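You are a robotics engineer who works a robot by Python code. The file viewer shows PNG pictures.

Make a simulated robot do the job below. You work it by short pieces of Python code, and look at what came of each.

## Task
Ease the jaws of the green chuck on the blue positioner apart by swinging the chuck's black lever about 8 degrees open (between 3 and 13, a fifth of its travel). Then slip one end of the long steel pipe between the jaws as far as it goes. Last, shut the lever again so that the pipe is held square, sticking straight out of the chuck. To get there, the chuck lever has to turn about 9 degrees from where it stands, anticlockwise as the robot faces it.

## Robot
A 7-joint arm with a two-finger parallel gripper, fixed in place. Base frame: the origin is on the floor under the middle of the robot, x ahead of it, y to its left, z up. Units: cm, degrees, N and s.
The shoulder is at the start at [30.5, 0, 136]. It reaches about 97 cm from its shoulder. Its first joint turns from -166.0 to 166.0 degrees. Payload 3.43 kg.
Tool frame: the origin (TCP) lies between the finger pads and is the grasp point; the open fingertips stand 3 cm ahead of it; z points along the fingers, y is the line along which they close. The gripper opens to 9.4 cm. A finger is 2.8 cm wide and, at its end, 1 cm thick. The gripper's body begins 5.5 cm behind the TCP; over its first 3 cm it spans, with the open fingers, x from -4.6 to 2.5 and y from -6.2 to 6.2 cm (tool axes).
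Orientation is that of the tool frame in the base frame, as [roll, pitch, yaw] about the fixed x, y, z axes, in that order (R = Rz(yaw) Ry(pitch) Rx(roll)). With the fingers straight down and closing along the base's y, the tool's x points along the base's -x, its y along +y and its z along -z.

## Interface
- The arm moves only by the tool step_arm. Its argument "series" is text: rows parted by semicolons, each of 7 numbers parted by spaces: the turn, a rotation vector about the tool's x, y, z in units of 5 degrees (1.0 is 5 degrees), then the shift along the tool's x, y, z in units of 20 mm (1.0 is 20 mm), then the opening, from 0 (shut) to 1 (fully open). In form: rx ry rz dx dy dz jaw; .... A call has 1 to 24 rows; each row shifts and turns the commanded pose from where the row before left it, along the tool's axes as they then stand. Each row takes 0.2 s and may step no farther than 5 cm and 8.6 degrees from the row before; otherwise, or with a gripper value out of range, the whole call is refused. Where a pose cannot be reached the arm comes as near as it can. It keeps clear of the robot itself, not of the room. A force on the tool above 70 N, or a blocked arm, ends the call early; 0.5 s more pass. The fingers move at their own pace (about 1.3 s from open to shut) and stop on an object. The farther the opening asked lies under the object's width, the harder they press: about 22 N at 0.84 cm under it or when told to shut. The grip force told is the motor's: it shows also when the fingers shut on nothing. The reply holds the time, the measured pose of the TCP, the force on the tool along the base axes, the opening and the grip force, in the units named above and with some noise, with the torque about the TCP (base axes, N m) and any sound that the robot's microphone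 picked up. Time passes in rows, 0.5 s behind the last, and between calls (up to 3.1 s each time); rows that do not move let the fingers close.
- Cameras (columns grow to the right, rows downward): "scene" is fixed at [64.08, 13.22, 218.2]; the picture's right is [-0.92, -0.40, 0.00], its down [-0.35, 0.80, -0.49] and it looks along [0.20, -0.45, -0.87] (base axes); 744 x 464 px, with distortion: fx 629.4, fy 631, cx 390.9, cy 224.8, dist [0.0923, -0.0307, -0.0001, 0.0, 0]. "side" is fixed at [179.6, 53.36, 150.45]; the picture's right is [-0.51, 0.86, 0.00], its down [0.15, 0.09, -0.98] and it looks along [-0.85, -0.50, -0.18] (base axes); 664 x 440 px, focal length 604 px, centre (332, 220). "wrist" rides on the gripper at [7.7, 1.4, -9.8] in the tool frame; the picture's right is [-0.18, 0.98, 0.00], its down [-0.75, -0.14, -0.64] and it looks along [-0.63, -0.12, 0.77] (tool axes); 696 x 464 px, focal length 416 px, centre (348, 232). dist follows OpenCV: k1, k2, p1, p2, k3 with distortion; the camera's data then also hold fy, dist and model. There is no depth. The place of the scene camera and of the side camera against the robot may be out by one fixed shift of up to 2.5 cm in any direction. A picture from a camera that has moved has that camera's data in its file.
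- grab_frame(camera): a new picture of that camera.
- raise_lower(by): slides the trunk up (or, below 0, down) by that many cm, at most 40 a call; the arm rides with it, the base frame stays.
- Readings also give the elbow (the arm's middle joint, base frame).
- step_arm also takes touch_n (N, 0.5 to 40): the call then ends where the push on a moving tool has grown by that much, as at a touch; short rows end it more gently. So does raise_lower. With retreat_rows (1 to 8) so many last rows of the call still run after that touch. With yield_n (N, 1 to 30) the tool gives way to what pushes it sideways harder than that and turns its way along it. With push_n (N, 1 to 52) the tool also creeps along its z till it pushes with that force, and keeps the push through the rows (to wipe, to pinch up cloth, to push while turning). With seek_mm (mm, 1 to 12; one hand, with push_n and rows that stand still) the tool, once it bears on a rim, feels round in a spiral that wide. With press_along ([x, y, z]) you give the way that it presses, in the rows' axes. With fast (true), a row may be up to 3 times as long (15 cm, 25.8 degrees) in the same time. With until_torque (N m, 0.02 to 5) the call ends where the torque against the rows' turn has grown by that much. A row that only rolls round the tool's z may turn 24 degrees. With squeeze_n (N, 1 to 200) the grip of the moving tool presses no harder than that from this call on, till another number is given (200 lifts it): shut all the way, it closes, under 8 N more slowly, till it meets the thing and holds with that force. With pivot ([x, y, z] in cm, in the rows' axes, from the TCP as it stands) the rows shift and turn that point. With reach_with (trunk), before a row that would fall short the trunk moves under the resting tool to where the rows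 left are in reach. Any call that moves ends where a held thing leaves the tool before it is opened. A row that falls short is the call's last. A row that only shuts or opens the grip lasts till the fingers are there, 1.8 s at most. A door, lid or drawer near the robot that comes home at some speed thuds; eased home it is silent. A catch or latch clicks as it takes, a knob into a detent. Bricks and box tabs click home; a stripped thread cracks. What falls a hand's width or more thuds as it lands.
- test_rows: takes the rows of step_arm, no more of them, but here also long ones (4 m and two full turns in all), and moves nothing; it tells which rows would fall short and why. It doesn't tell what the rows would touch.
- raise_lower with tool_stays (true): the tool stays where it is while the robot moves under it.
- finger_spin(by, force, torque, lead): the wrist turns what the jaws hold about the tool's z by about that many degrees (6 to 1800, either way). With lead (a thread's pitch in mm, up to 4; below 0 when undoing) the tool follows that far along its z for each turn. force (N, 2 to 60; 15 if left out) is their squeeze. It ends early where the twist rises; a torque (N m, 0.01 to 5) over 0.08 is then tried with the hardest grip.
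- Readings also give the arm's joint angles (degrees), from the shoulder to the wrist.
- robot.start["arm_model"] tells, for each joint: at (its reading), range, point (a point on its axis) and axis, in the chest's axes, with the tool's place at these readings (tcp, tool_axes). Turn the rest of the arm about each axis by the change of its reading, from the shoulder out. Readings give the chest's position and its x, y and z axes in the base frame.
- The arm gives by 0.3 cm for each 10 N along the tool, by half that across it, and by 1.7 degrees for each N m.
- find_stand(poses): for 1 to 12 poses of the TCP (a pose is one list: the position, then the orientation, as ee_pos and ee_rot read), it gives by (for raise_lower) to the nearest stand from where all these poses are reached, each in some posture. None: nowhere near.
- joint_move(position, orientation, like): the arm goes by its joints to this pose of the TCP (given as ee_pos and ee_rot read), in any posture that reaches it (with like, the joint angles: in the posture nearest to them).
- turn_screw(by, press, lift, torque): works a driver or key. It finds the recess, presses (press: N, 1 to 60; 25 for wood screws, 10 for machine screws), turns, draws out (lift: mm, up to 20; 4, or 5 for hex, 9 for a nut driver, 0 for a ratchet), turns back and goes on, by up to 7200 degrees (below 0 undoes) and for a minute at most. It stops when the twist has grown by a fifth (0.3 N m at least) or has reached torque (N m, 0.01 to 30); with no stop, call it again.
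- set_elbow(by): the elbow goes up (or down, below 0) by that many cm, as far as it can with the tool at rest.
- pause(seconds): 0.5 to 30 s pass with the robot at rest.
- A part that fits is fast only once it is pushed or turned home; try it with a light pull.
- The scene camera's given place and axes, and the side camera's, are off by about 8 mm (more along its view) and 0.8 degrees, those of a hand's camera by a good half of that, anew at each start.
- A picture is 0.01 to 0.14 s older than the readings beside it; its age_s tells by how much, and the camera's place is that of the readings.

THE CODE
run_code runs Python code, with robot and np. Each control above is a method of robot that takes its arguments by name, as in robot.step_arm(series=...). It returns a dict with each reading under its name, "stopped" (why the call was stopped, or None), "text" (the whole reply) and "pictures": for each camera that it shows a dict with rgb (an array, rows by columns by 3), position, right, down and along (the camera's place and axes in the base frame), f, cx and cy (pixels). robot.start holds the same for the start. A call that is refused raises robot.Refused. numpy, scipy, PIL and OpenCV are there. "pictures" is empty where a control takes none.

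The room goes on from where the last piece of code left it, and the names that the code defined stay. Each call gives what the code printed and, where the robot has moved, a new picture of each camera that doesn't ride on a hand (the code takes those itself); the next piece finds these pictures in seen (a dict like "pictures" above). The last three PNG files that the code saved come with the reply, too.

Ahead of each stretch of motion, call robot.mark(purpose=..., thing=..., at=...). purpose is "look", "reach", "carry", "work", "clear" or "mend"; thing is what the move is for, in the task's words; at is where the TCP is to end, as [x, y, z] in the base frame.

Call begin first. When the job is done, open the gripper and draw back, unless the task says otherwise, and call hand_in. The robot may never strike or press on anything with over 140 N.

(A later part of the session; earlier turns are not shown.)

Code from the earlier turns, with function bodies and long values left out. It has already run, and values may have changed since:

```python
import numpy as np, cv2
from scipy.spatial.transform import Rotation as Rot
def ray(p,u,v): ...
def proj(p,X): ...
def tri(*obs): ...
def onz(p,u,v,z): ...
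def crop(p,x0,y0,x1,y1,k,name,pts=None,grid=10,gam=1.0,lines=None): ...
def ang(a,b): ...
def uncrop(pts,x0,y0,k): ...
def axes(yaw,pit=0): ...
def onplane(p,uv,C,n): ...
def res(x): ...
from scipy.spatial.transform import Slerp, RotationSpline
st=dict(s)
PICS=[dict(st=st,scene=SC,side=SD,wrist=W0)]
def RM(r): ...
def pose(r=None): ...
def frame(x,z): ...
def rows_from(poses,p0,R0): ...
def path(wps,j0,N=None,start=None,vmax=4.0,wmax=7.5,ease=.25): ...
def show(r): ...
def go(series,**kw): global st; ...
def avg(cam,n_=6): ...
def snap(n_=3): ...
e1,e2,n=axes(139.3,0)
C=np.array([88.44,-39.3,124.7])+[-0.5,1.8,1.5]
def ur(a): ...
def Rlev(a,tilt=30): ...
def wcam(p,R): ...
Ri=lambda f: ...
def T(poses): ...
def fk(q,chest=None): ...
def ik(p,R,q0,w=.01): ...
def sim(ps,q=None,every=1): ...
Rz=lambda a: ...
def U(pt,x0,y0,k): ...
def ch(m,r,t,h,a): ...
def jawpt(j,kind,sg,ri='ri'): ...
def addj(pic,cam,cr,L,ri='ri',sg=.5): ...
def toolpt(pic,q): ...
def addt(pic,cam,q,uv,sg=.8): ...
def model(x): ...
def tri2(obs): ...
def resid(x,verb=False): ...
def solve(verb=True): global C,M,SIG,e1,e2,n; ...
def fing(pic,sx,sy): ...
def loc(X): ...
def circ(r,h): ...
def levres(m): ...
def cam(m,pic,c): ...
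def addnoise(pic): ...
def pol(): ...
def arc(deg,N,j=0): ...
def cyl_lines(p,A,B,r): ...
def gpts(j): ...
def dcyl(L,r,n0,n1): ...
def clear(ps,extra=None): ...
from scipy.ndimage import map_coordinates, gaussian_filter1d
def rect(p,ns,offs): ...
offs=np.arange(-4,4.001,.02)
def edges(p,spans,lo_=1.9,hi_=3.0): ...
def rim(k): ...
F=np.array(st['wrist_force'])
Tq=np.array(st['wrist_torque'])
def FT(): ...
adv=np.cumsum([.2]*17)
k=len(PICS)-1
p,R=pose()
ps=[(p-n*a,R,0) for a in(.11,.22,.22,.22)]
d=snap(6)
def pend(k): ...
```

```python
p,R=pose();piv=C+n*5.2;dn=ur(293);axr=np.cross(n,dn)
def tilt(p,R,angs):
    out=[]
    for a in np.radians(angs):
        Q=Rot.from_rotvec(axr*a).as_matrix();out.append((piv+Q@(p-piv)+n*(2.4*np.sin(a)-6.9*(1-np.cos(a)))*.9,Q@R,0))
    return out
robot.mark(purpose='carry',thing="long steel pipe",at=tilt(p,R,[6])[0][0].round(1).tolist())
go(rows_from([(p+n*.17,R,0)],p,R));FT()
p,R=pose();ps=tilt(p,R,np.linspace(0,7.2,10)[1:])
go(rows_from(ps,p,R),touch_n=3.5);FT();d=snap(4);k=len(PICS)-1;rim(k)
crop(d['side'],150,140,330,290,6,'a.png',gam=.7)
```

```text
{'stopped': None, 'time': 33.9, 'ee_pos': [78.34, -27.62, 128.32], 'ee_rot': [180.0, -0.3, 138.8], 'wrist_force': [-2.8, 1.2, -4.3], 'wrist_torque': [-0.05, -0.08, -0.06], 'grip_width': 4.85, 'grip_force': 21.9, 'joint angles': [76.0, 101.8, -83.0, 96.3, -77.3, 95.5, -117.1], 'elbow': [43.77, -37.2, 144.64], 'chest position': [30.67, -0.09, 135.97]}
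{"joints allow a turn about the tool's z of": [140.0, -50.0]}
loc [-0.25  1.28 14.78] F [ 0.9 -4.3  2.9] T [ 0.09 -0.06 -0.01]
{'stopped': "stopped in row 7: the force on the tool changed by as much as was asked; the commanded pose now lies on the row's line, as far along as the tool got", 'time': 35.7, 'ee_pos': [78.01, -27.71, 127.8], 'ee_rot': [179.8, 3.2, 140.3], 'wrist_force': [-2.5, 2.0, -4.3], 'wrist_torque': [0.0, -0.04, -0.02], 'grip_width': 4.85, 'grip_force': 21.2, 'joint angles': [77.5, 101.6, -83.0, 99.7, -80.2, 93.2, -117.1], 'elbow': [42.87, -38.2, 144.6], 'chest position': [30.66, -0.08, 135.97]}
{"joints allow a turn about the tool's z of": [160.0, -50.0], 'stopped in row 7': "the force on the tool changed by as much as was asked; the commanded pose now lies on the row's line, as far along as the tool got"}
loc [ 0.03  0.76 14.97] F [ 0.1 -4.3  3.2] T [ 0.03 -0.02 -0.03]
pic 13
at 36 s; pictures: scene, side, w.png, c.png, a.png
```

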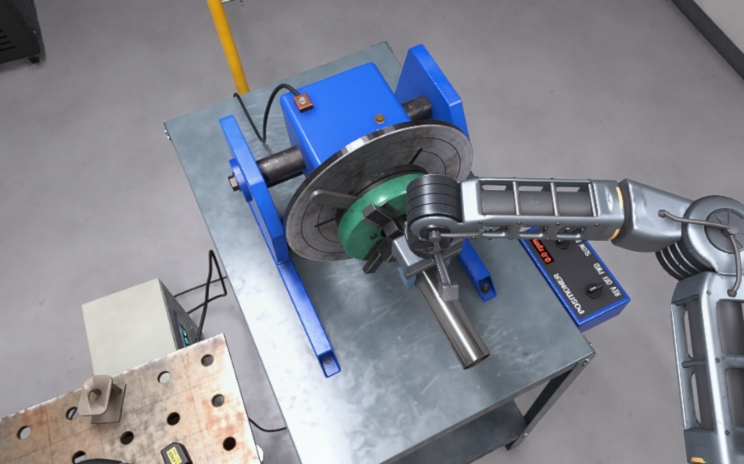

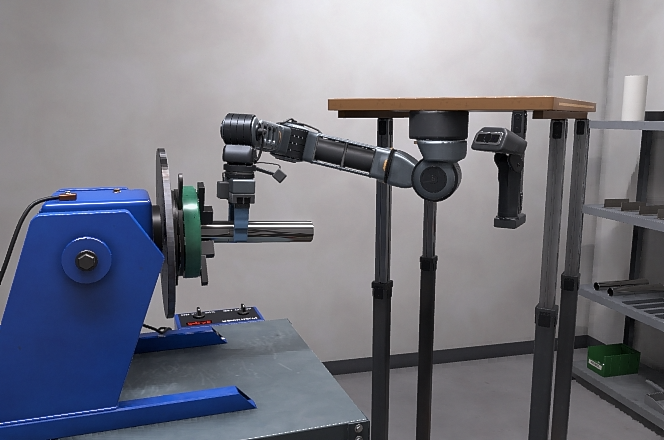

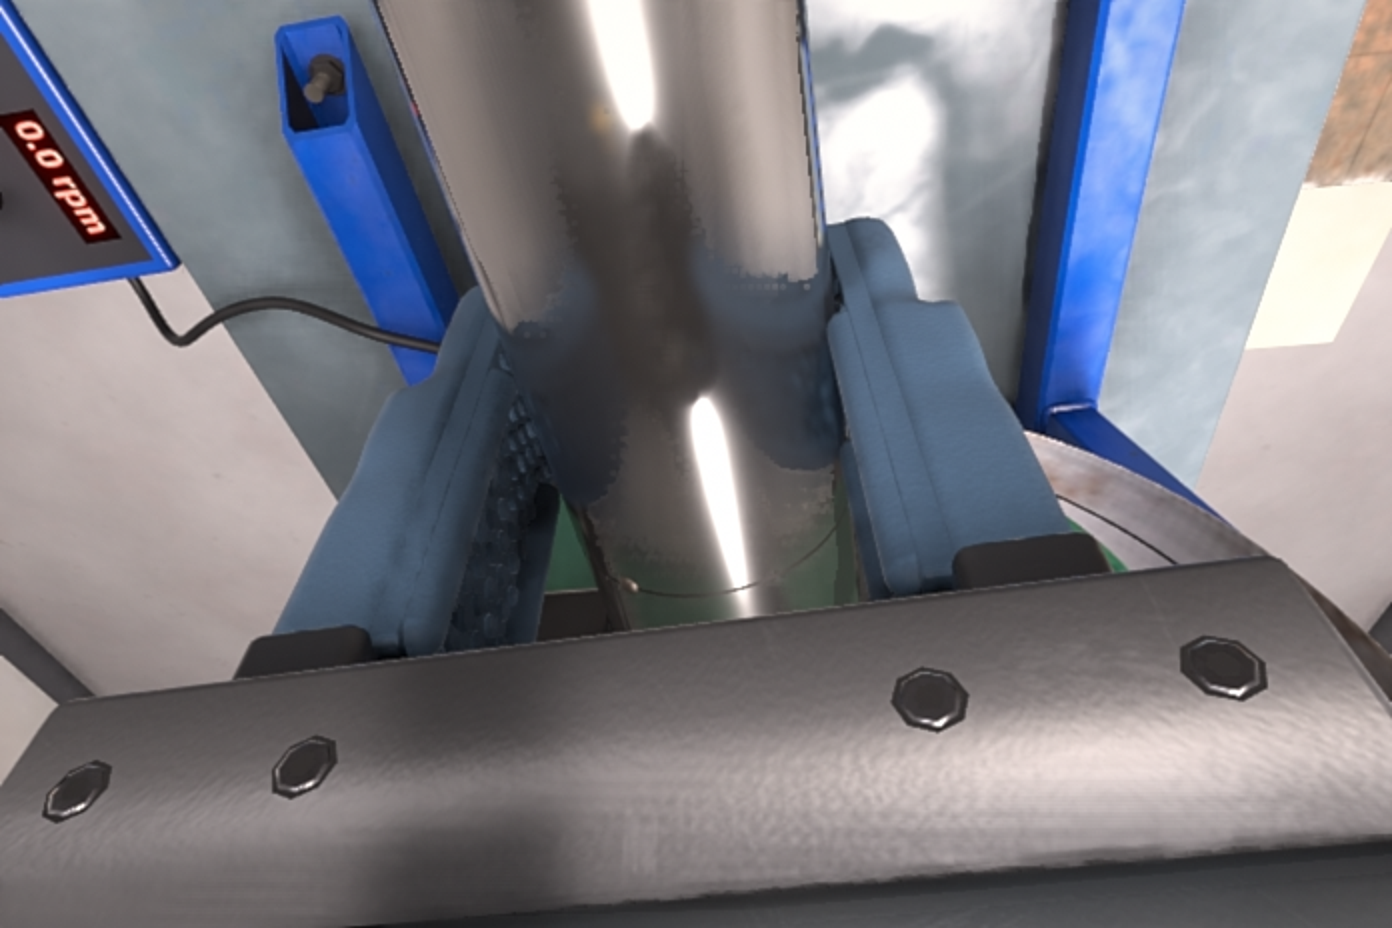

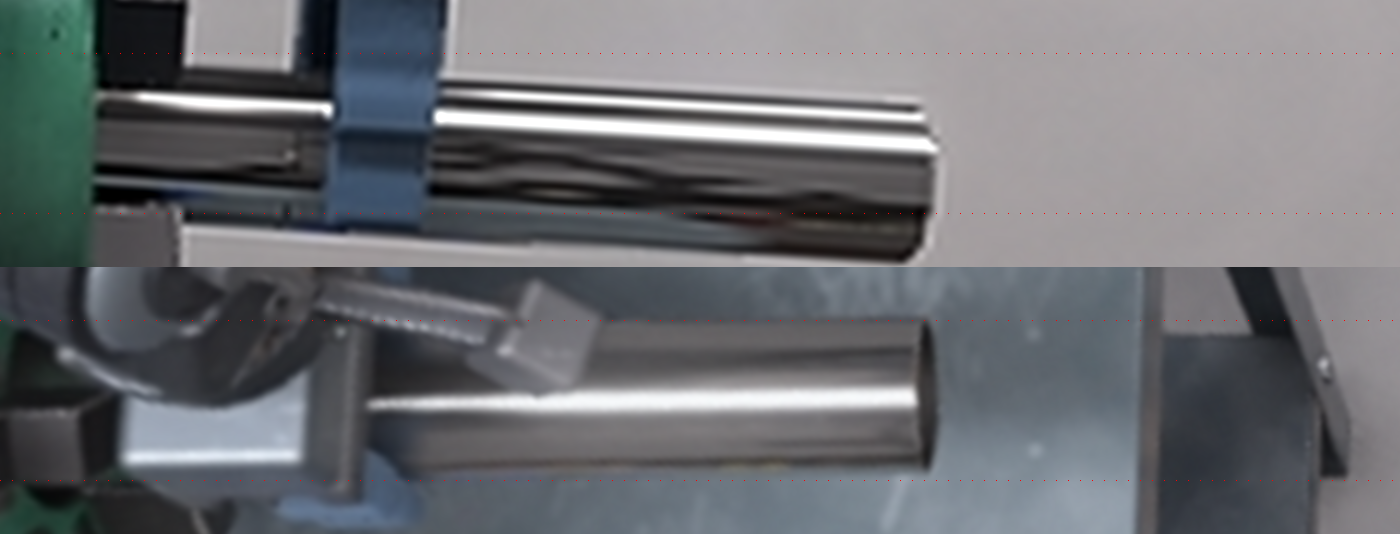

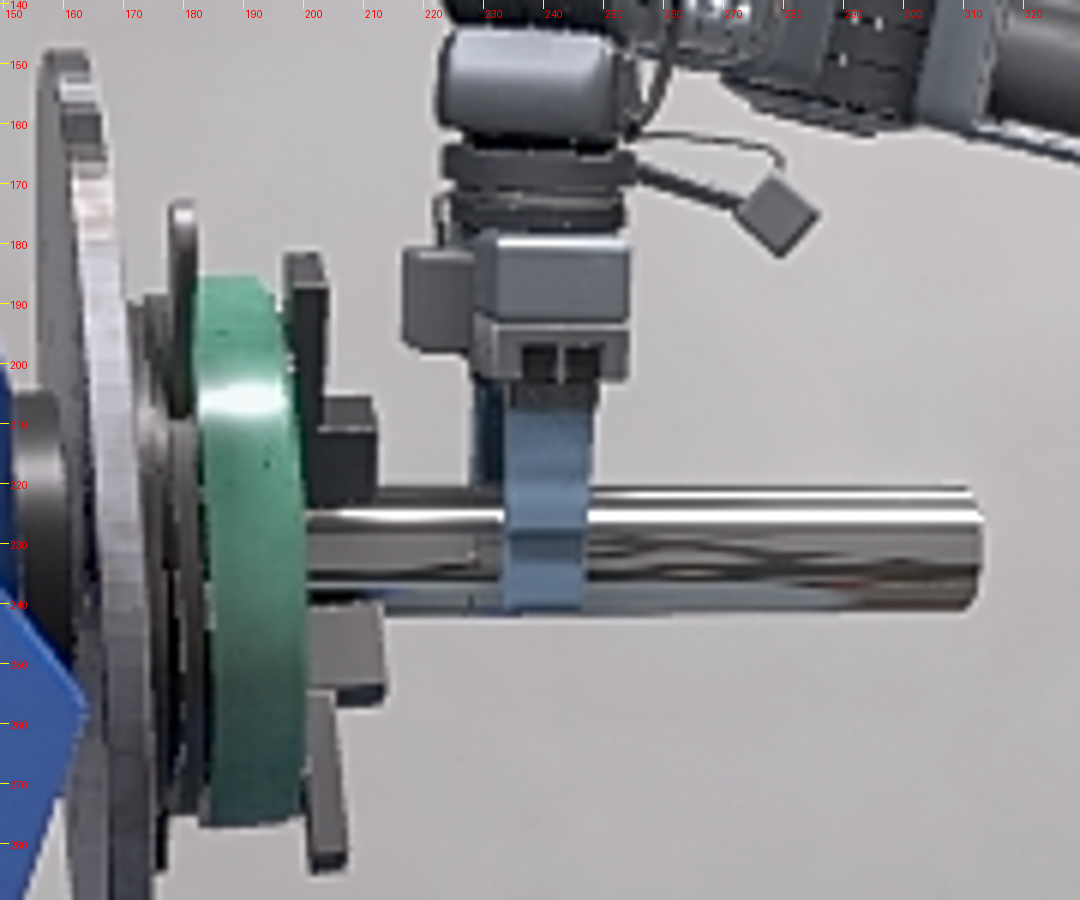

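```python
robot.mark(purpose='clear',thing="long steel pipe",at=(pose()[0]+[0,0,6]).round(1).tolist())
go('0 0 0 0 0 0 .7');FT();d=snap(4);k=len(PICS)-1;rim(k);print(st['text'],pend(k))
crop(d['side'],150,140,330,290,6,'a.png',gam=.7)
```

```text
{'stopped': None, 'time': 36.7, 'ee_pos': [78.17, -27.77, 127.72], 'ee_rot': [-179.7, 3.9, 140.7], 'wrist_force': [-0.4, 1.2, 0.4], 'wrist_torque': [-0.01, -0.02, 0.04], 'grip_width': 6.56, 'grip_force': 0.1, 'joint angles': [77.4, 101.8, -83.1, 99.9, -80.9, 93.0, -117.2], 'elbow': [43.01, -37.4, 144.66], 'chest position': [30.67, -0.09, 135.97]}
{'mean force': [-2.59, 1.25, -1.01], "joints allow a turn about the tool's z of": [160.0, -50.0]}
loc [-0.03  0.68 14.81] F [-0.6  0.4  1.1] T [ 0.02  0.04 -0.01]
pic 14
time: 36.7
ee_pos: [78.17, -27.77, 127.72]
ee_rot: [-179.7, 3.9, 140.7]
wrist_force: [-0.4, 1.2, 0.4]
mean force: [-2.59, 1.25, -1.01]
wrist_torque: [-0.01, -0.02, 0.04]
grip_width: 6.56
grip_force: 0.1
joint angles: [77.4, 101.8, -83.1, 99.9, -80.9, 93.0, -117.2]
elbow: [43.01, -37.4, 144.66]
joints allow a turn about the tool's z of: [160.0, -50.0]
trunk travel left (down, up): [-47.5, 1.5]
chest position: [30.67, -0.09, 135.97]
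chest axes: [[1.0, 0.0, -0.0014], [0.0, 1.0, 0.0007], [0.0014, -0.0007, 1.0]] 31.68
at 37 s; pictures: scene, side, w.png, c.png, a.png
```

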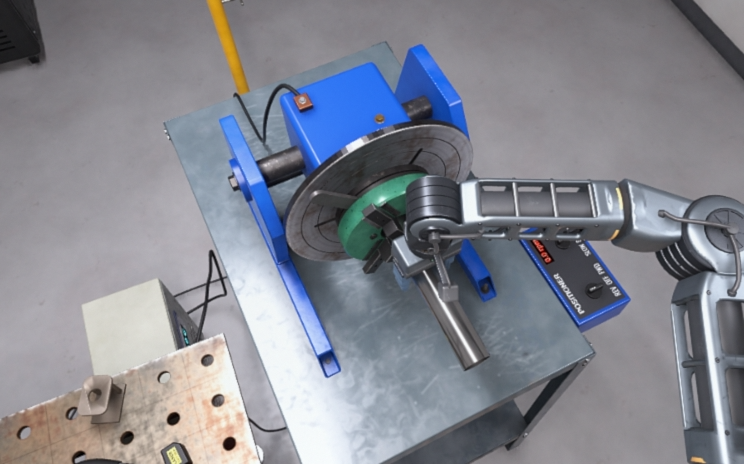

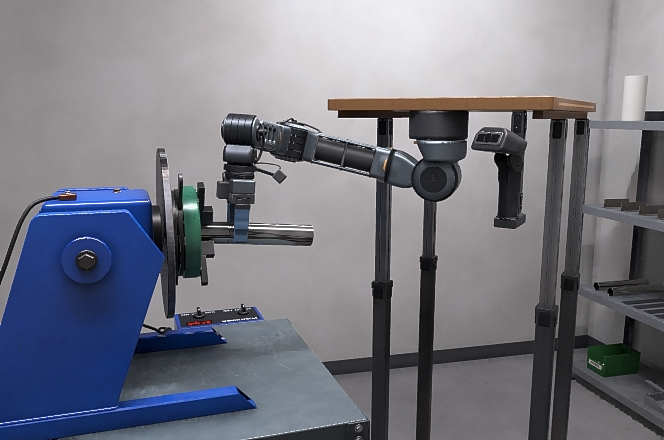

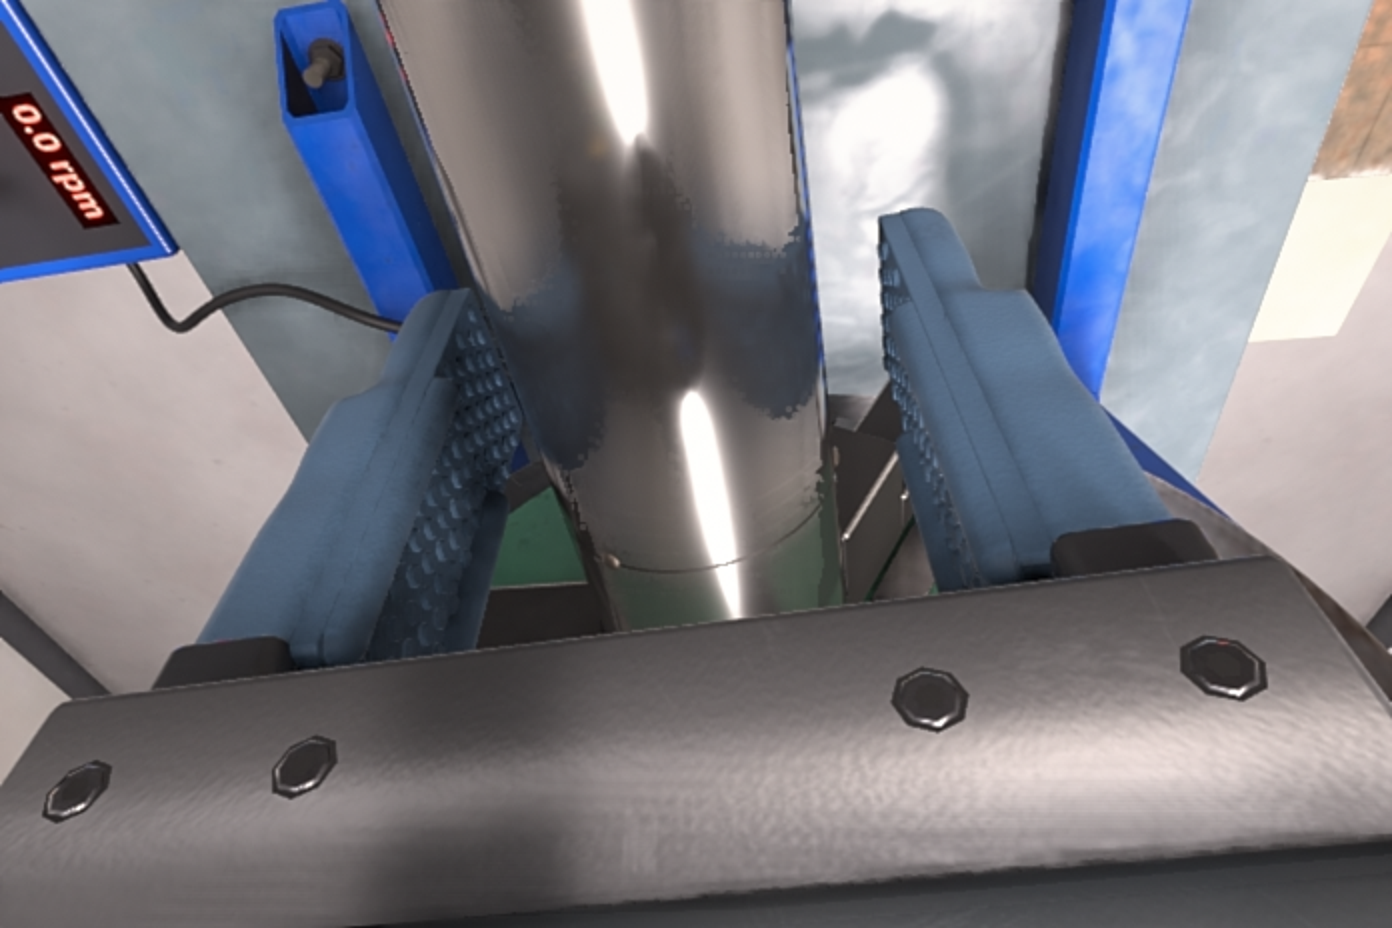

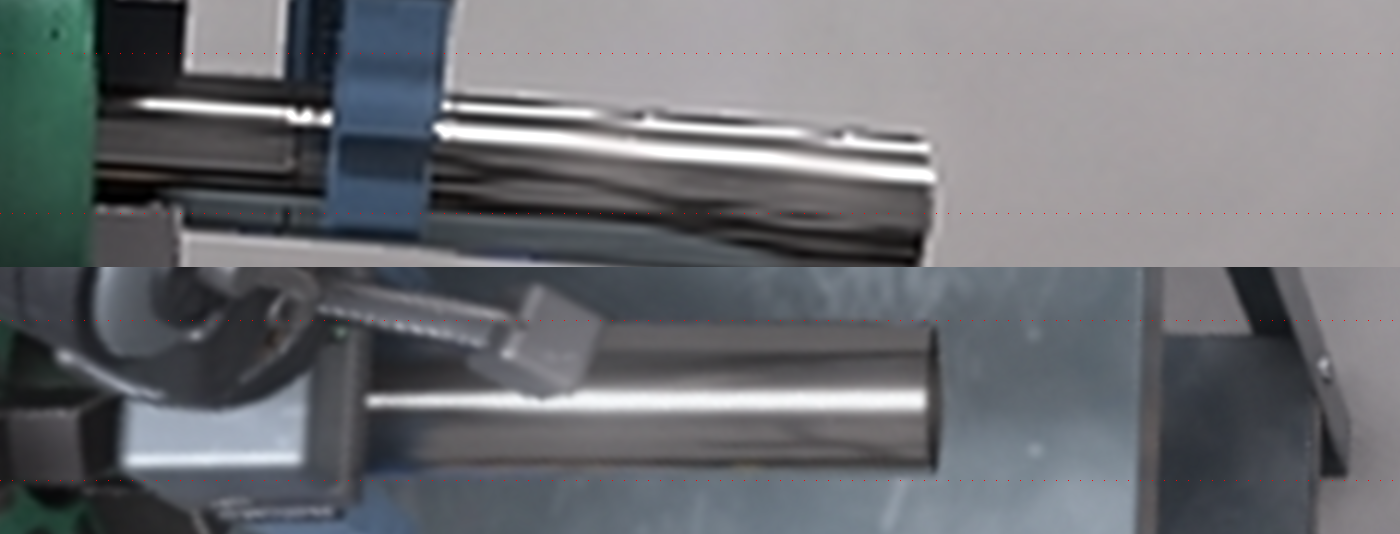

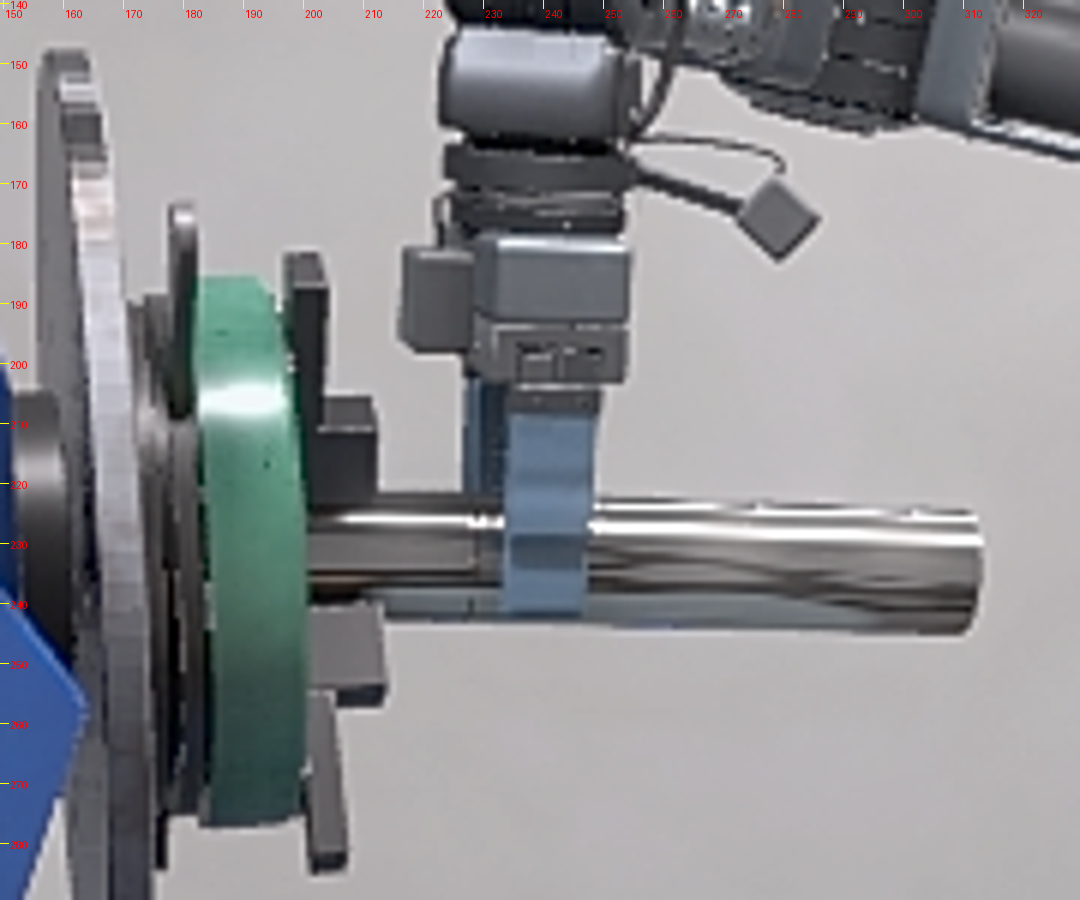

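```python
p,R=pose();AL2=134.0;RL=Rlev(AL2,30);gr=C+ur(AL2)*17.1+n*3.55
sl=Slerp([0,1],Rot.from_matrix([R,RL]))
up=p+e2*6+e1*.1
wp=[(up,R,.7),(C+ur(120)*15.5+n*13,Ri(.6),.65),(C+ur(AL2)*18.3+n*8.5,RL,.6),(gr,RL,.55)]
ser,ps=path(wp,.7,vmax=2.8,wmax=6);print(len(ps),clear(ps))
print([round(float(np.hypot(*((a+gpts(j)@b.T-C+e2*.9-e1*.2)@np.stack([e1,e2],1)).T).min()-2.4),1) for a,b,j in ps])
t=T(ps+[(C+ur(122)*17.1+n*3.5,Rlev(122,30),0)]);print(t)
if t.startswith('every'):
    robot.mark(purpose='reach',thing="chuck's black lever",at=gr.round(1).tolist())
    go(ser);pol();d=snap(4);k=len(PICS)-1;rim(k)
```

```text
14 [2.2, 3.2, 3.3, 3.9, 4.1, 4.9, 4.2, 3.5, 3.0, 3.5, 3.3, 1.4, 0.0, 0.0]
[0.7, 1.1, 2.5, 4.2, 6.2, 8.1, 9.8, 11.0, 11.8, 12.8, 13.6, 13.5, 12.8, 12.3]
every row is in reach
{'stopped': None, 'time': 39.9, 'ee_pos': [94.22, -26.15, 139.45], 'ee_rot': [-131.8, 21.3, 160.8], 'wrist_force': [0.3, -0.1, -0.4], 'wrist_torque': [0.03, 0.01, -0.01], 'grip_width': 5.28, 'grip_force': 0.0, 'joint angles': [41.3, 117.7, -107.2, 70.2, -106.0, 105.4, -132.6], 'elbow': [60.22, -21.31, 153.71], 'chest position': [30.74, -0.01, 135.92]}
{"joints allow a turn about the tool's z of": [310.0, -40.0]}
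tcp r,ang,n 17.09 133.58 3.73 tool ang 133.99
F r,t,n [-0.2  0.4 -0.3]
pic 15
at 40 s; pictures: scene, side, w.png, c.png
```

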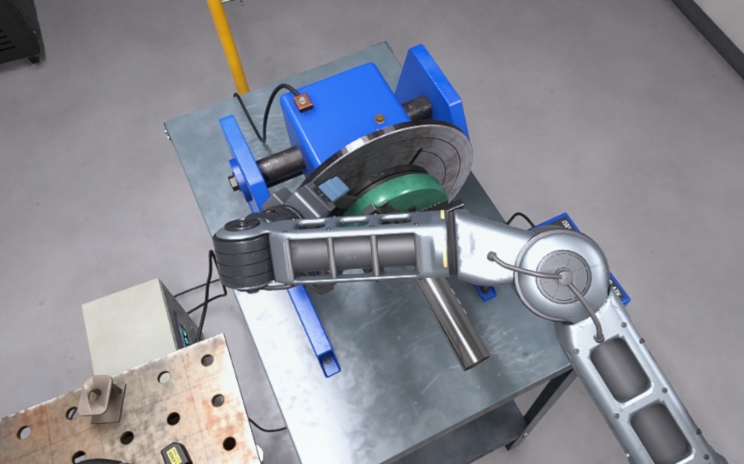

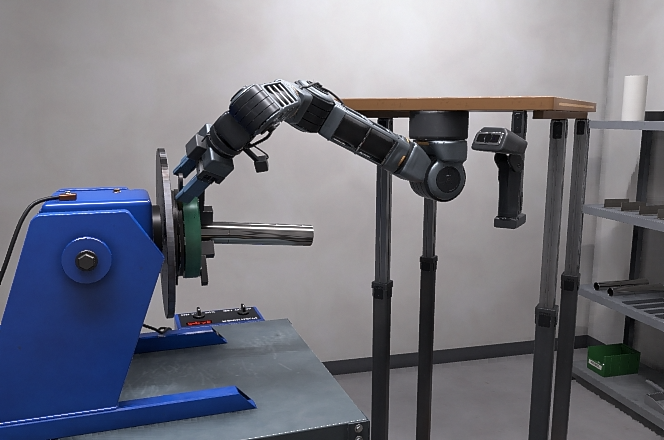

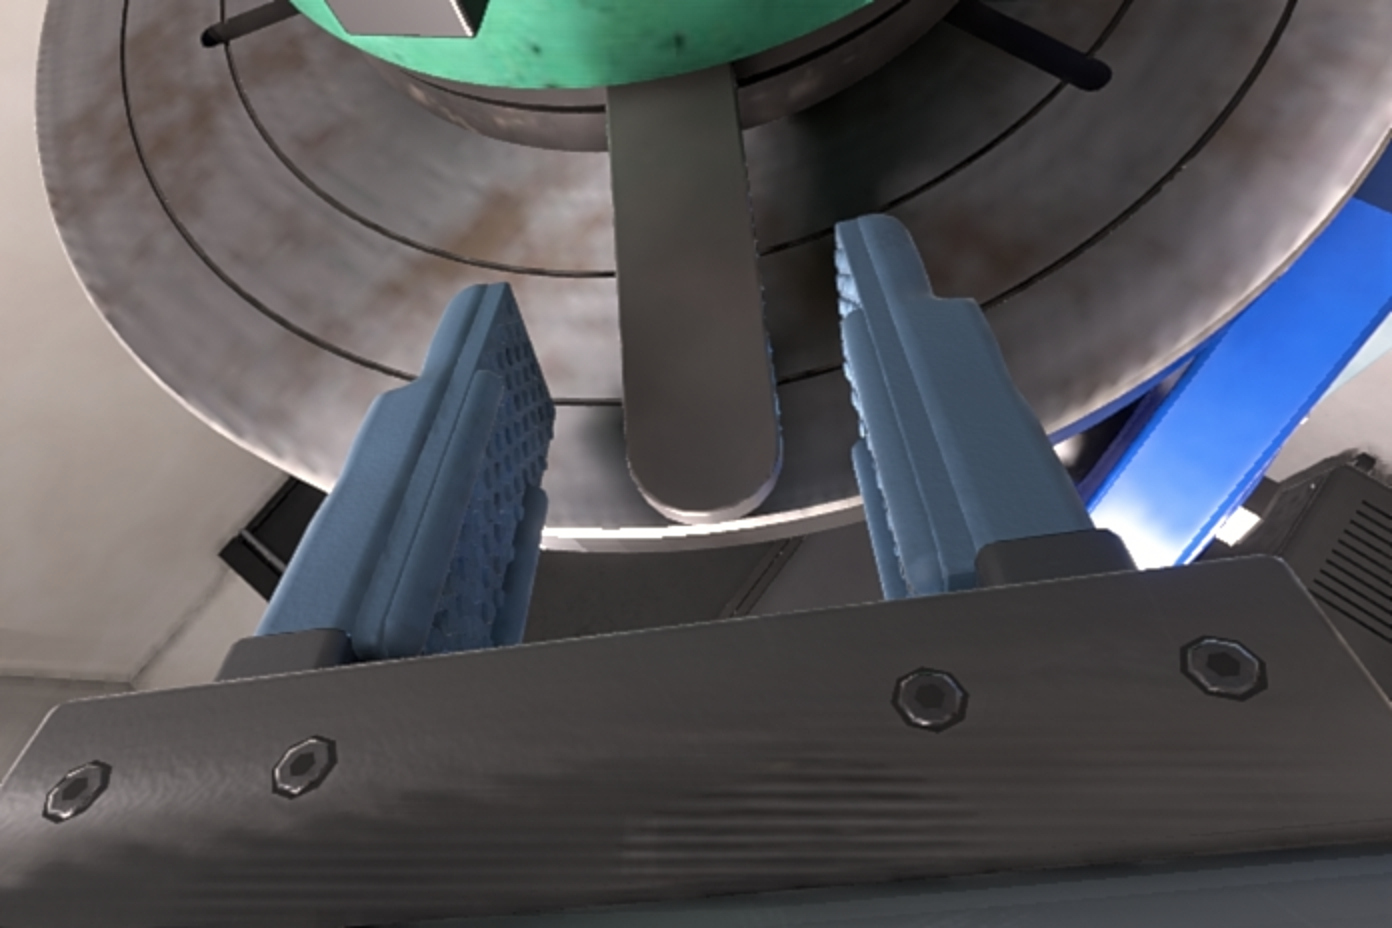

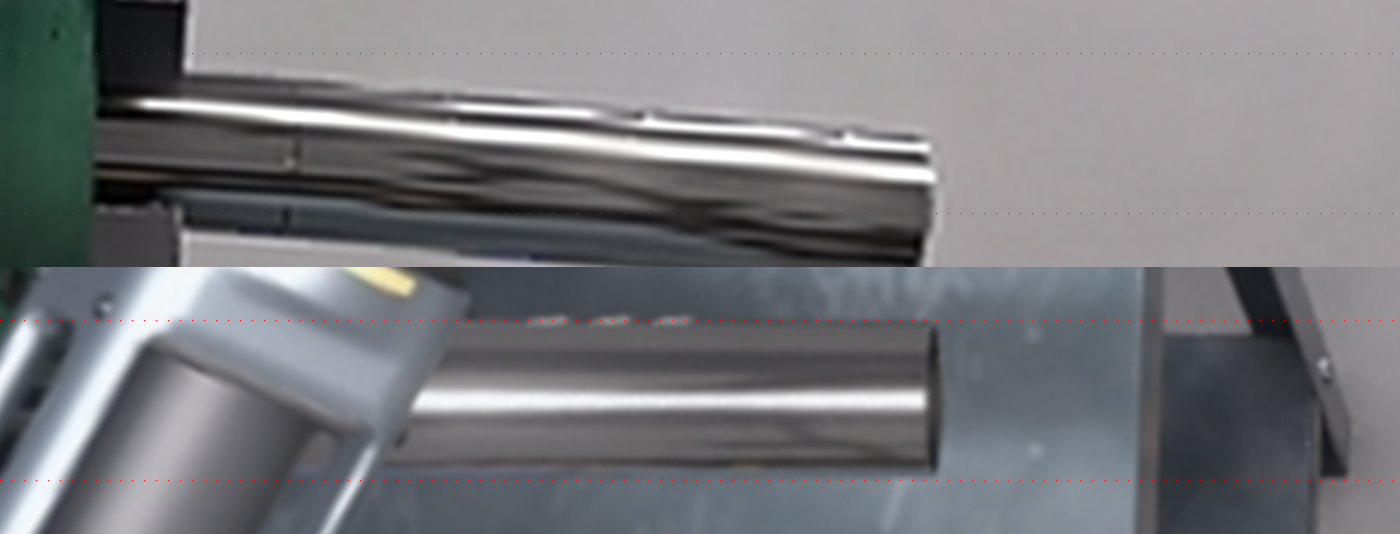

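```python
p,R=pose()
go(rows_from([(p-n*.25,R,.45),(p-n*.25,R,0)],p,R));pol()
ser,ps=arc(-11.5,16)
robot.mark(purpose='work',thing="chuck's black lever",at=ps[-3][0].round(1).tolist())
go(ser,touch_n=25);pol();print(st['text']);d=snap(6);k=len(PICS)-1;rim(k);print(pend(k))
S=cam(M,k,'scene');D=cam(M,k,'side')
edges(D,[(10,13),(13,17),(17,22),(22,26),(26,30)])
edges(S,[(20,23),(23,26),(26,30)])
```

```text
{'stopped': None, 'time': 41.0, 'ee_pos': [94.52, -26.34, 139.48], 'ee_rot': [-131.8, 21.1, 160.8], 'wrist_force': [1.7, 1.4, 0.4], 'wrist_torque': [0.03, 0.0, 0.06], 'grip_width': 2.7, 'grip_force': 22.2, 'joint angles': [41.0, 117.5, -107.4, 69.5, -106.1, 105.2, -133.1], 'elbow': [60.04, -21.23, 153.53], 'chest position': [30.75, -0.01, 135.91]}
{"joints allow a turn about the tool's z of": [310.0, -40.0]}
tcp r,ang,n 17.15 133.64 3.37 tool ang 134.07
F r,t,n [ 1.8  1.3 -0.4]
{'stopped': "stopped in row 16: the force on the tool changed by as much as was asked; the commanded pose now lies on the row's line, as far along as the tool got", 'time': 44.7, 'ee_pos': [93.47, -27.38, 140.99], 'ee_rot': [-142.1, 24.4, 157.6], 'wrist_force': [4.7, 1.0, -1.7], 'wrist_torque': [-0.25, 0.19, 0.07], 'grip_width': 2.6, 'grip_force': 21.9, 'joint angles': [47.3, 118.7, -101.2, 72.8, -102.1, 100.6, -130.4], 'elbow': [57.47, -23.47, 154.86], 'chest position': [30.76, -0.03, 135.93]}
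{"joints allow a turn about the tool's z of": [300.0, -40.0], 'stopped in row 16': "the force on the tool changed by as much as was asked; the commanded pose now lies on the row's line, as far along as the tool got"}
tcp r,ang,n 17.35 126.66 3.48 tool ang 124.02
F r,t,n [ 0.9  4.1 -2.9]
time: 44.7
ee_pos: [93.47, -27.38, 140.99]
ee_rot: [-142.1, 24.4, 157.6]
wrist_force: [4.7, 1.0, -1.7]
wrist_torque: [-0.25, 0.19, 0.07]
grip_width: 2.6
grip_force: 21.9
joint angles: [47.3, 118.7, -101.2, 72.8, -102.1, 100.6, -130.4]
elbow: [57.47, -23.47, 154.86]
joints allow a turn about the tool's z of: [300.0, -40.0]
trunk travel left (down, up): [-47.5, 1.5]
chest position: [30.76, -0.03, 135.93]
chest axes: [[1.0, -0.0004, -0.0019], [0.0004, 1.0, 0.0002], [0.0019, -0.0002, 1.0]]
stopped in row 16: the force on the tool changed by as much as was asked; the commanded pose now lies on the row's line, as far along as the tool got
pic 16
32.26
(10, 13) [-2.16  2.6 ] mid 0.22 dia 4.76
(13, 17) [-1.94  2.68] mid 0.37 dia 4.62
(17, 22) [-1.92  2.9 ] mid 0.49 dia 4.82
(22, 26) [-1.92  2.98] mid 0.53 dia 4.9
(26, 30) [-2.    2.12] mid 0.06 dia 4.12
w in e1,e2 -0.19 -0.98
(20, 23) [-2.34  1.92] mid -0.21 dia 4.26
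(23, 26) [-2.32  2.22] mid -0.05 dia 4.54
(26, 30) [-2.26  2.28] mid 0.01 dia 4.54
w in e1,e2 -0.97 -0.24
at 45 s; pictures: scene, side, w.png, c.png
```

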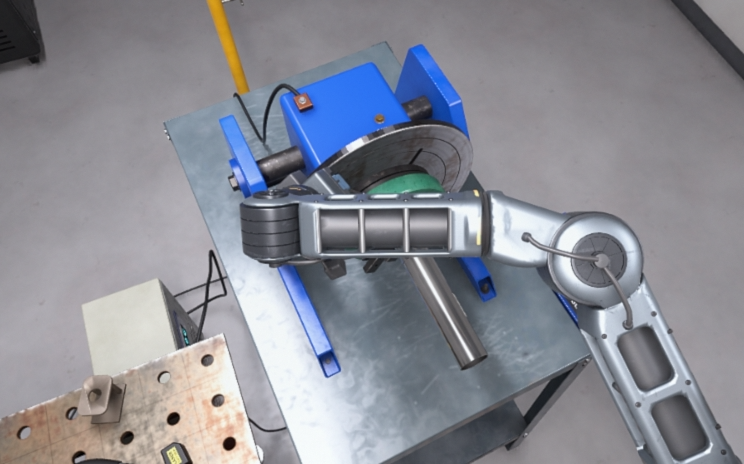

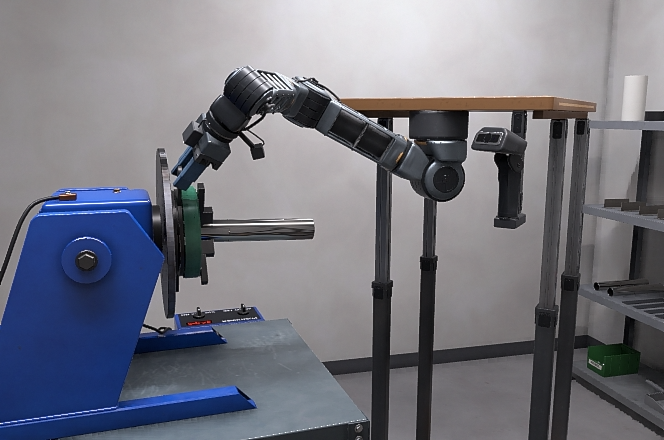

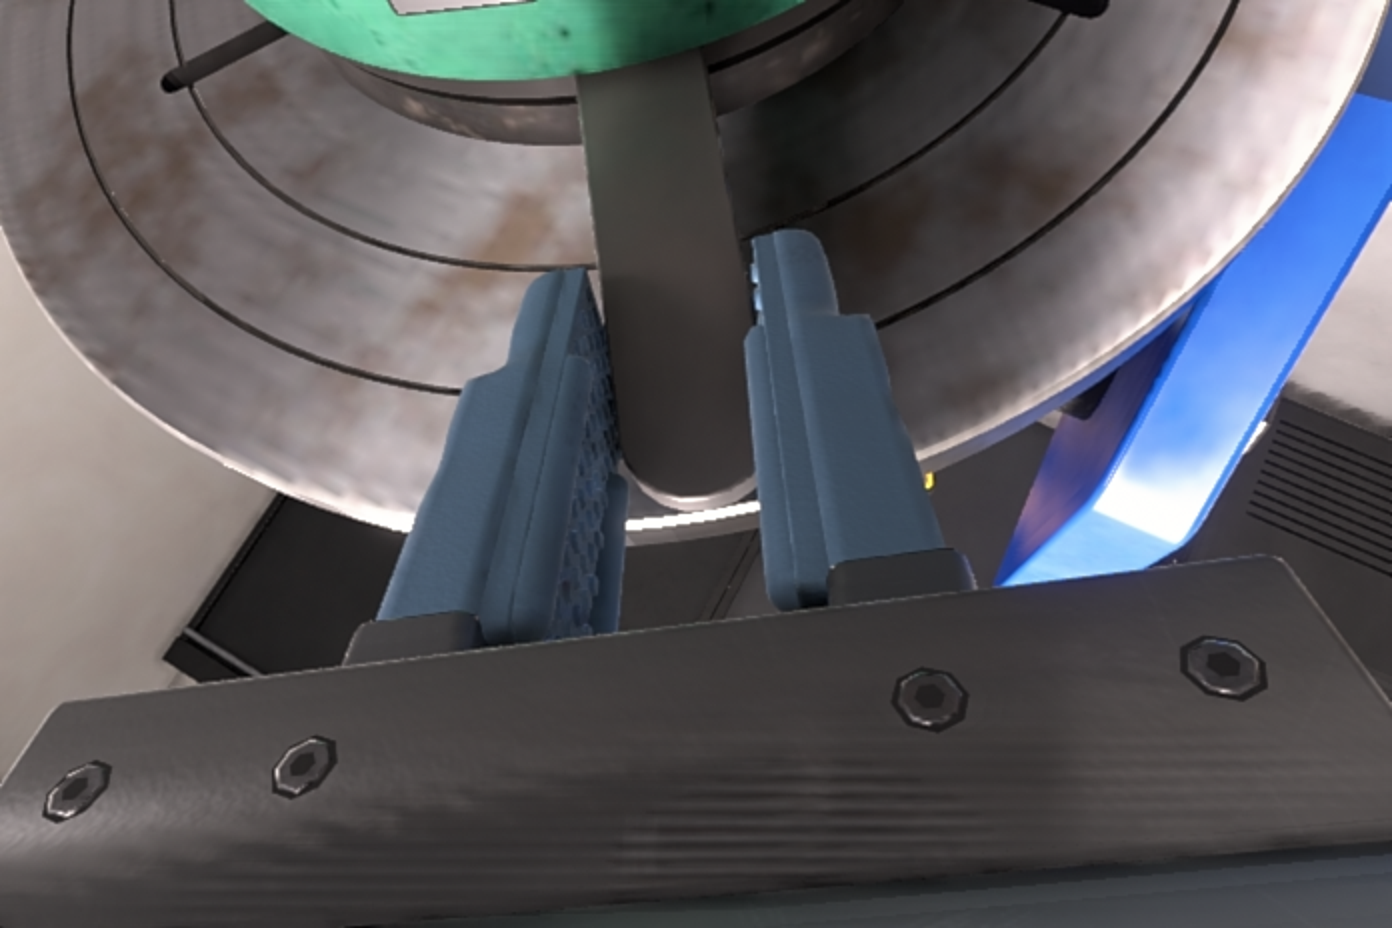

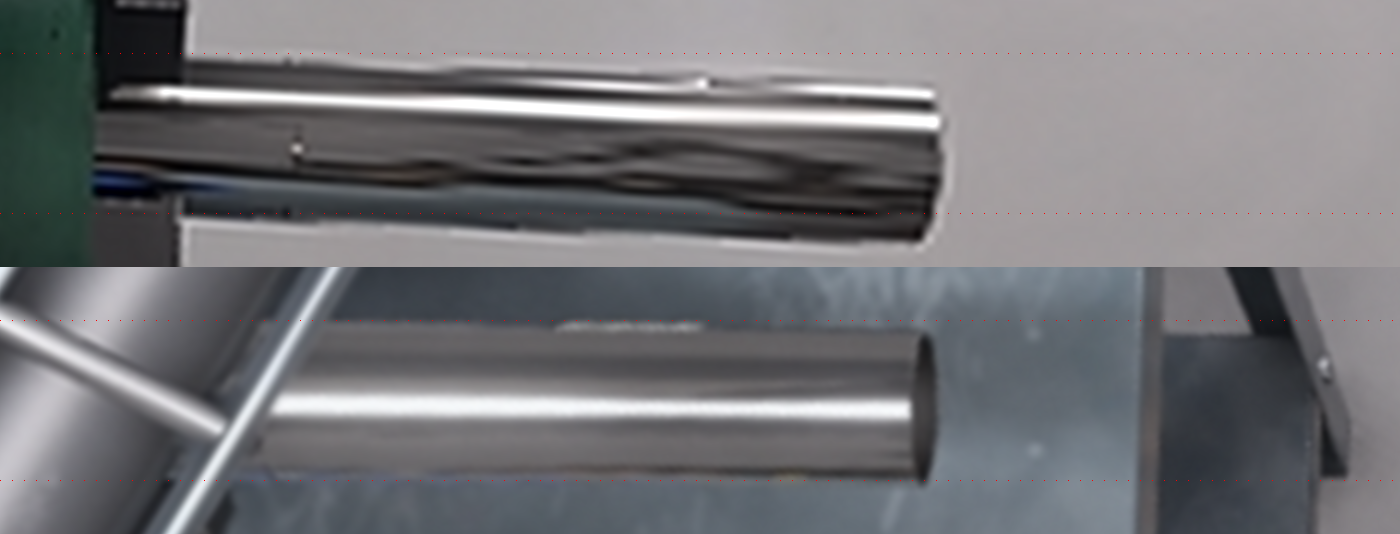

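```python
def sag(k):
    D=cam(M,k,'side');N=[];E=[]
    for a in np.arange(10.5,29,2):
        im,w=rect(D,np.arange(a,a+2,.1),offs);g=gaussian_filter1d(im.mean((0,2)),2,order=1);m=offs>1.9;N.append(a+1);E.append(offs[m][g[m].argmax()]-2.35)
    c=np.polyfit(N,E,1);print('sag deg',np.degrees(c[0]).round(2),'offset at jaws',np.polyval(c,7.5).round(2),'end',pend(k))
def levang(k):
    W=cam(M,k,'wrist');out=[]
    for r in(9.5,11,12.5):
        aa=np.arange(110,146,.05);X=np.array([[C+ur(a)*(r+dr)+n*M['nl'] for a in aa] for dr in(-.1,0,.1)]);uv=proj(W,X.reshape(-1,3))
        v=map_coordinates(W['rgb'].mean(2),[uv[:,1],uv[:,0]],order=1).reshape(3,-1).mean(0);g=np.abs(gaussian_filter1d(v,3,order=1));h=np.degrees(np.arcsin(M['lw']/r))
        m=(aa+h>121)&(aa+h<136);out.append((aa[m][g[m].argmax()]+h).round(2))
    print('lever',out)
for k in(3,4,15,16): levang(k)
sag(16)
p,R=pose();tv=-ur(126+90)
ps=[(p+tv*a,R,0) for a in(.2,.4,.6,.75,.75,.75)]
robot.mark(purpose='work',thing="chuck's black lever",at=ps[-1][0].round(1).tolist())
go(rows_from(ps,p,R));pol();d=snap(6);k=len(PICS)-1;rim(k);sag(k);levang(k)
```

```text
lever [np.float64(124.92), np.float64(124.99), np.float64(124.9)]
lever [np.float64(133.42), np.float64(133.49), np.float64(133.4)]
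lever [np.float64(134.12), np.float64(133.99), np.float64(133.95)]
lever [np.float64(128.32), np.float64(128.04), np.float64(127.85)]
sag deg 2.14 offset at jaws 0.09 end 32.26
{'stopped': None, 'time': 46.1, 'ee_pos': [93.48, -27.51, 141.05], 'ee_rot': [-142.4, 24.6, 157.4], 'wrist_force': [14.0, 9.7, -8.4], 'wrist_torque': [-0.28, 0.29, -0.04], 'grip_width': 2.62, 'grip_force': 22.0, 'joint angles': [47.8, 118.9, -101.0, 73.3, -101.8, 100.3, -130.2], 'elbow': [57.51, -23.82, 154.68], 'chest position': [30.8, -0.01, 135.85]}
{'mean force': [13.62, 8.21, -8.99], "joints allow a turn about the tool's z of": [300.0, -40.0]}
tcp r,ang,n 17.35 126.3 3.39 tool ang 123.69
F r,t,n [ 3.  18.3 -4.2]
pic 17
sag deg 1.63 offset at jaws 0.09 end 32.28
lever [np.float64(127.12), np.float64(127.24), np.float64(127.05)]
at 46 s; pictures: scene, side, w.png, c.png
```

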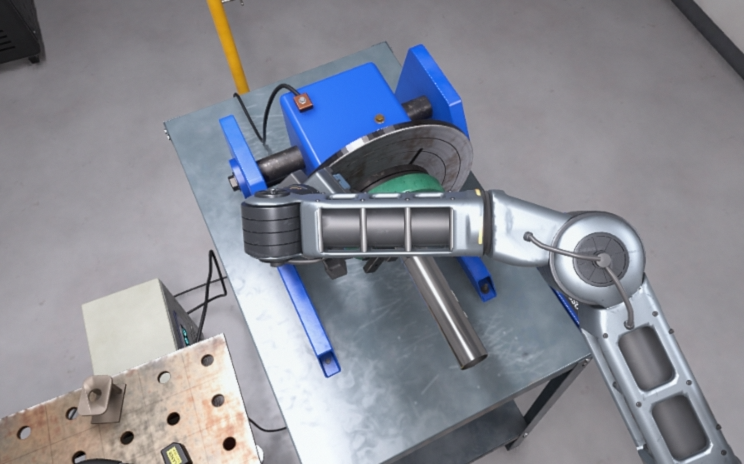

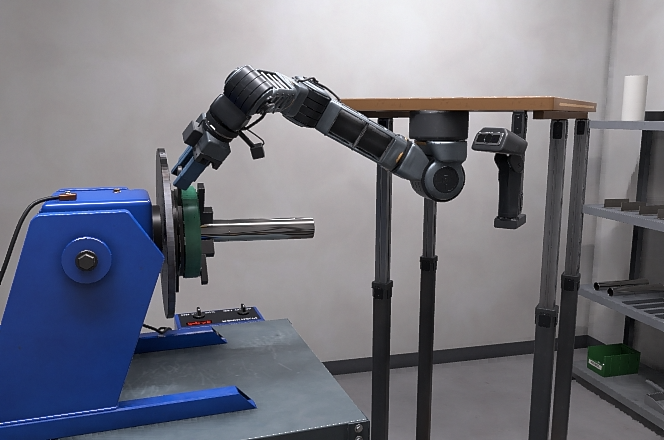

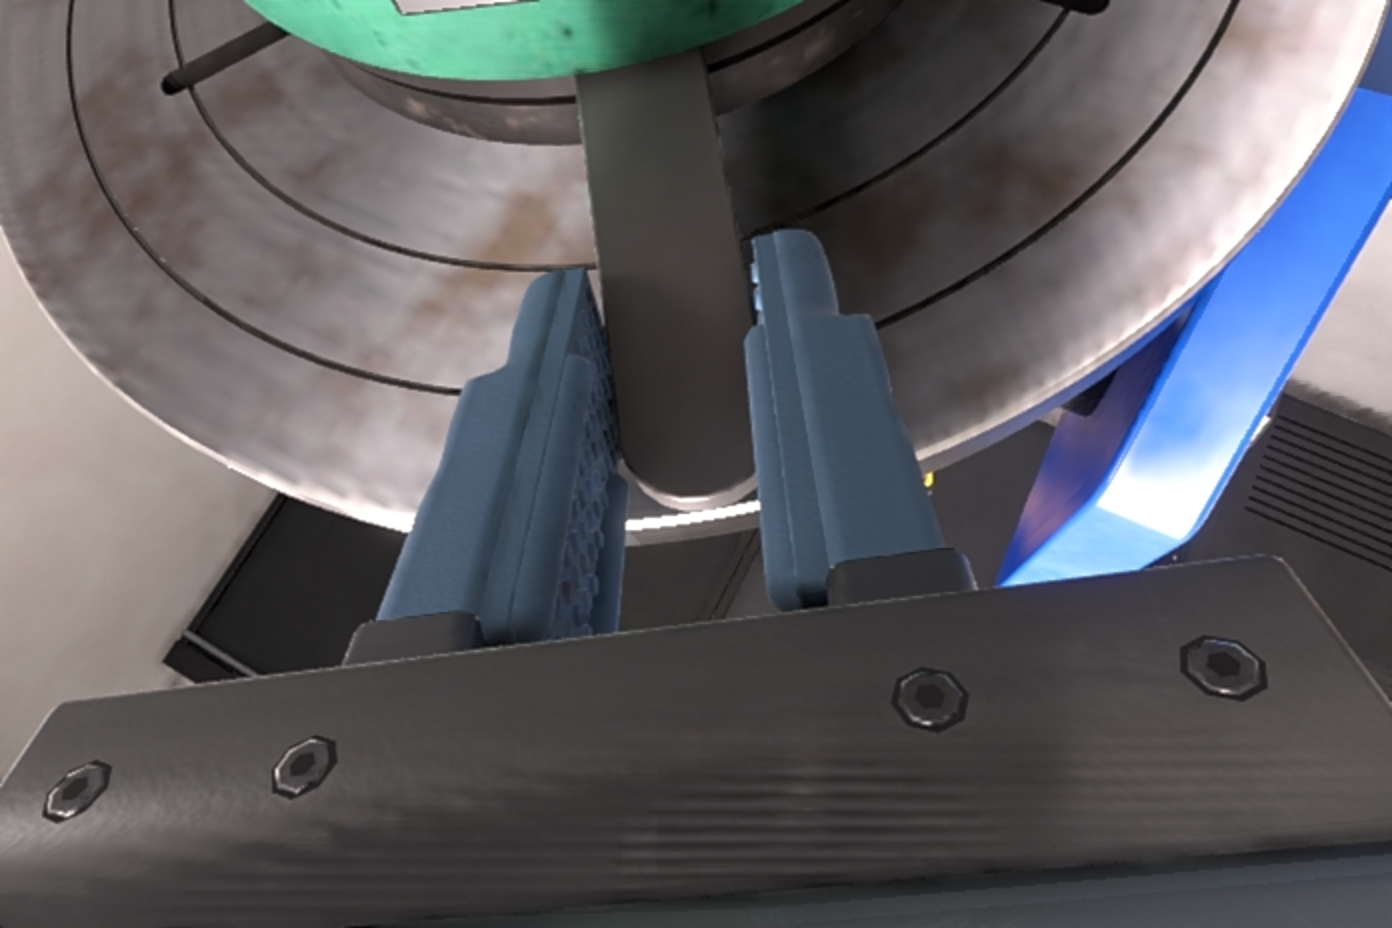

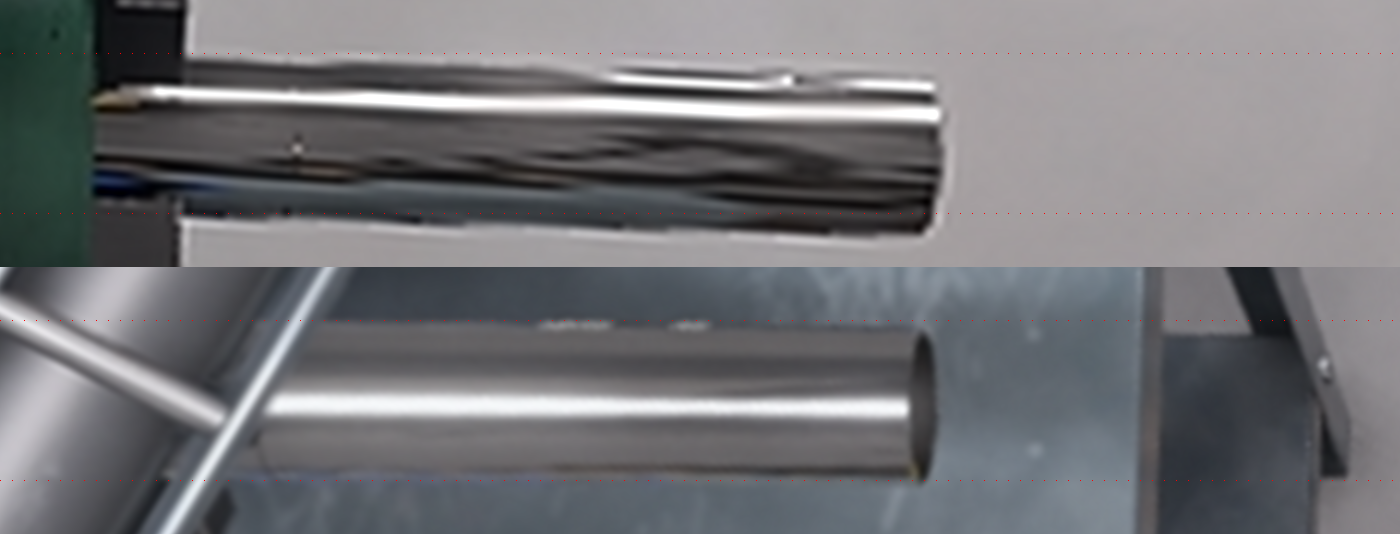

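```python
p,R=pose()
ps=[(p+tv*a,R,0) for a in(.2,.4,.6,.7,.7,.7)]
robot.mark(purpose='work',thing="chuck's black lever",at=ps[-1][0].round(1).tolist())
go(rows_from(ps,p,R));pol();d=snap(6);k=len(PICS)-1;rim(k);sag(k);levang(k)
```

```text
{'stopped': None, 'time': 47.4, 'ee_pos': [93.43, -27.56, 141.16], 'ee_rot': [-143.3, 24.7, 157.5], 'wrist_force': [26.7, 14.7, -16.4], 'wrist_torque': [0.05, 0.08, 0.16], 'grip_width': 2.63, 'grip_force': 22.2, 'joint angles': [48.8, 119.2, -100.3, 74.0, -101.3, 99.6, -130.3], 'elbow': [56.85, -24.28, 155.0], 'chest position': [30.91, -0.02, 135.76]}
{'mean force': [26.12, 14.47, -16.18], "joints allow a turn about the tool's z of": [300.0, -30.0]}
tcp r,ang,n 17.39 125.9 3.39 tool ang 122.89
F r,t,n [  3.5  32.8 -10.5]
pic 18
sag deg 0.59 offset at jaws 0.09 end 32.28
lever [np.float64(125.92), np.float64(126.09), np.float64(125.95)]
at 47 s; pictures: scene, side, w.png, c.png
```

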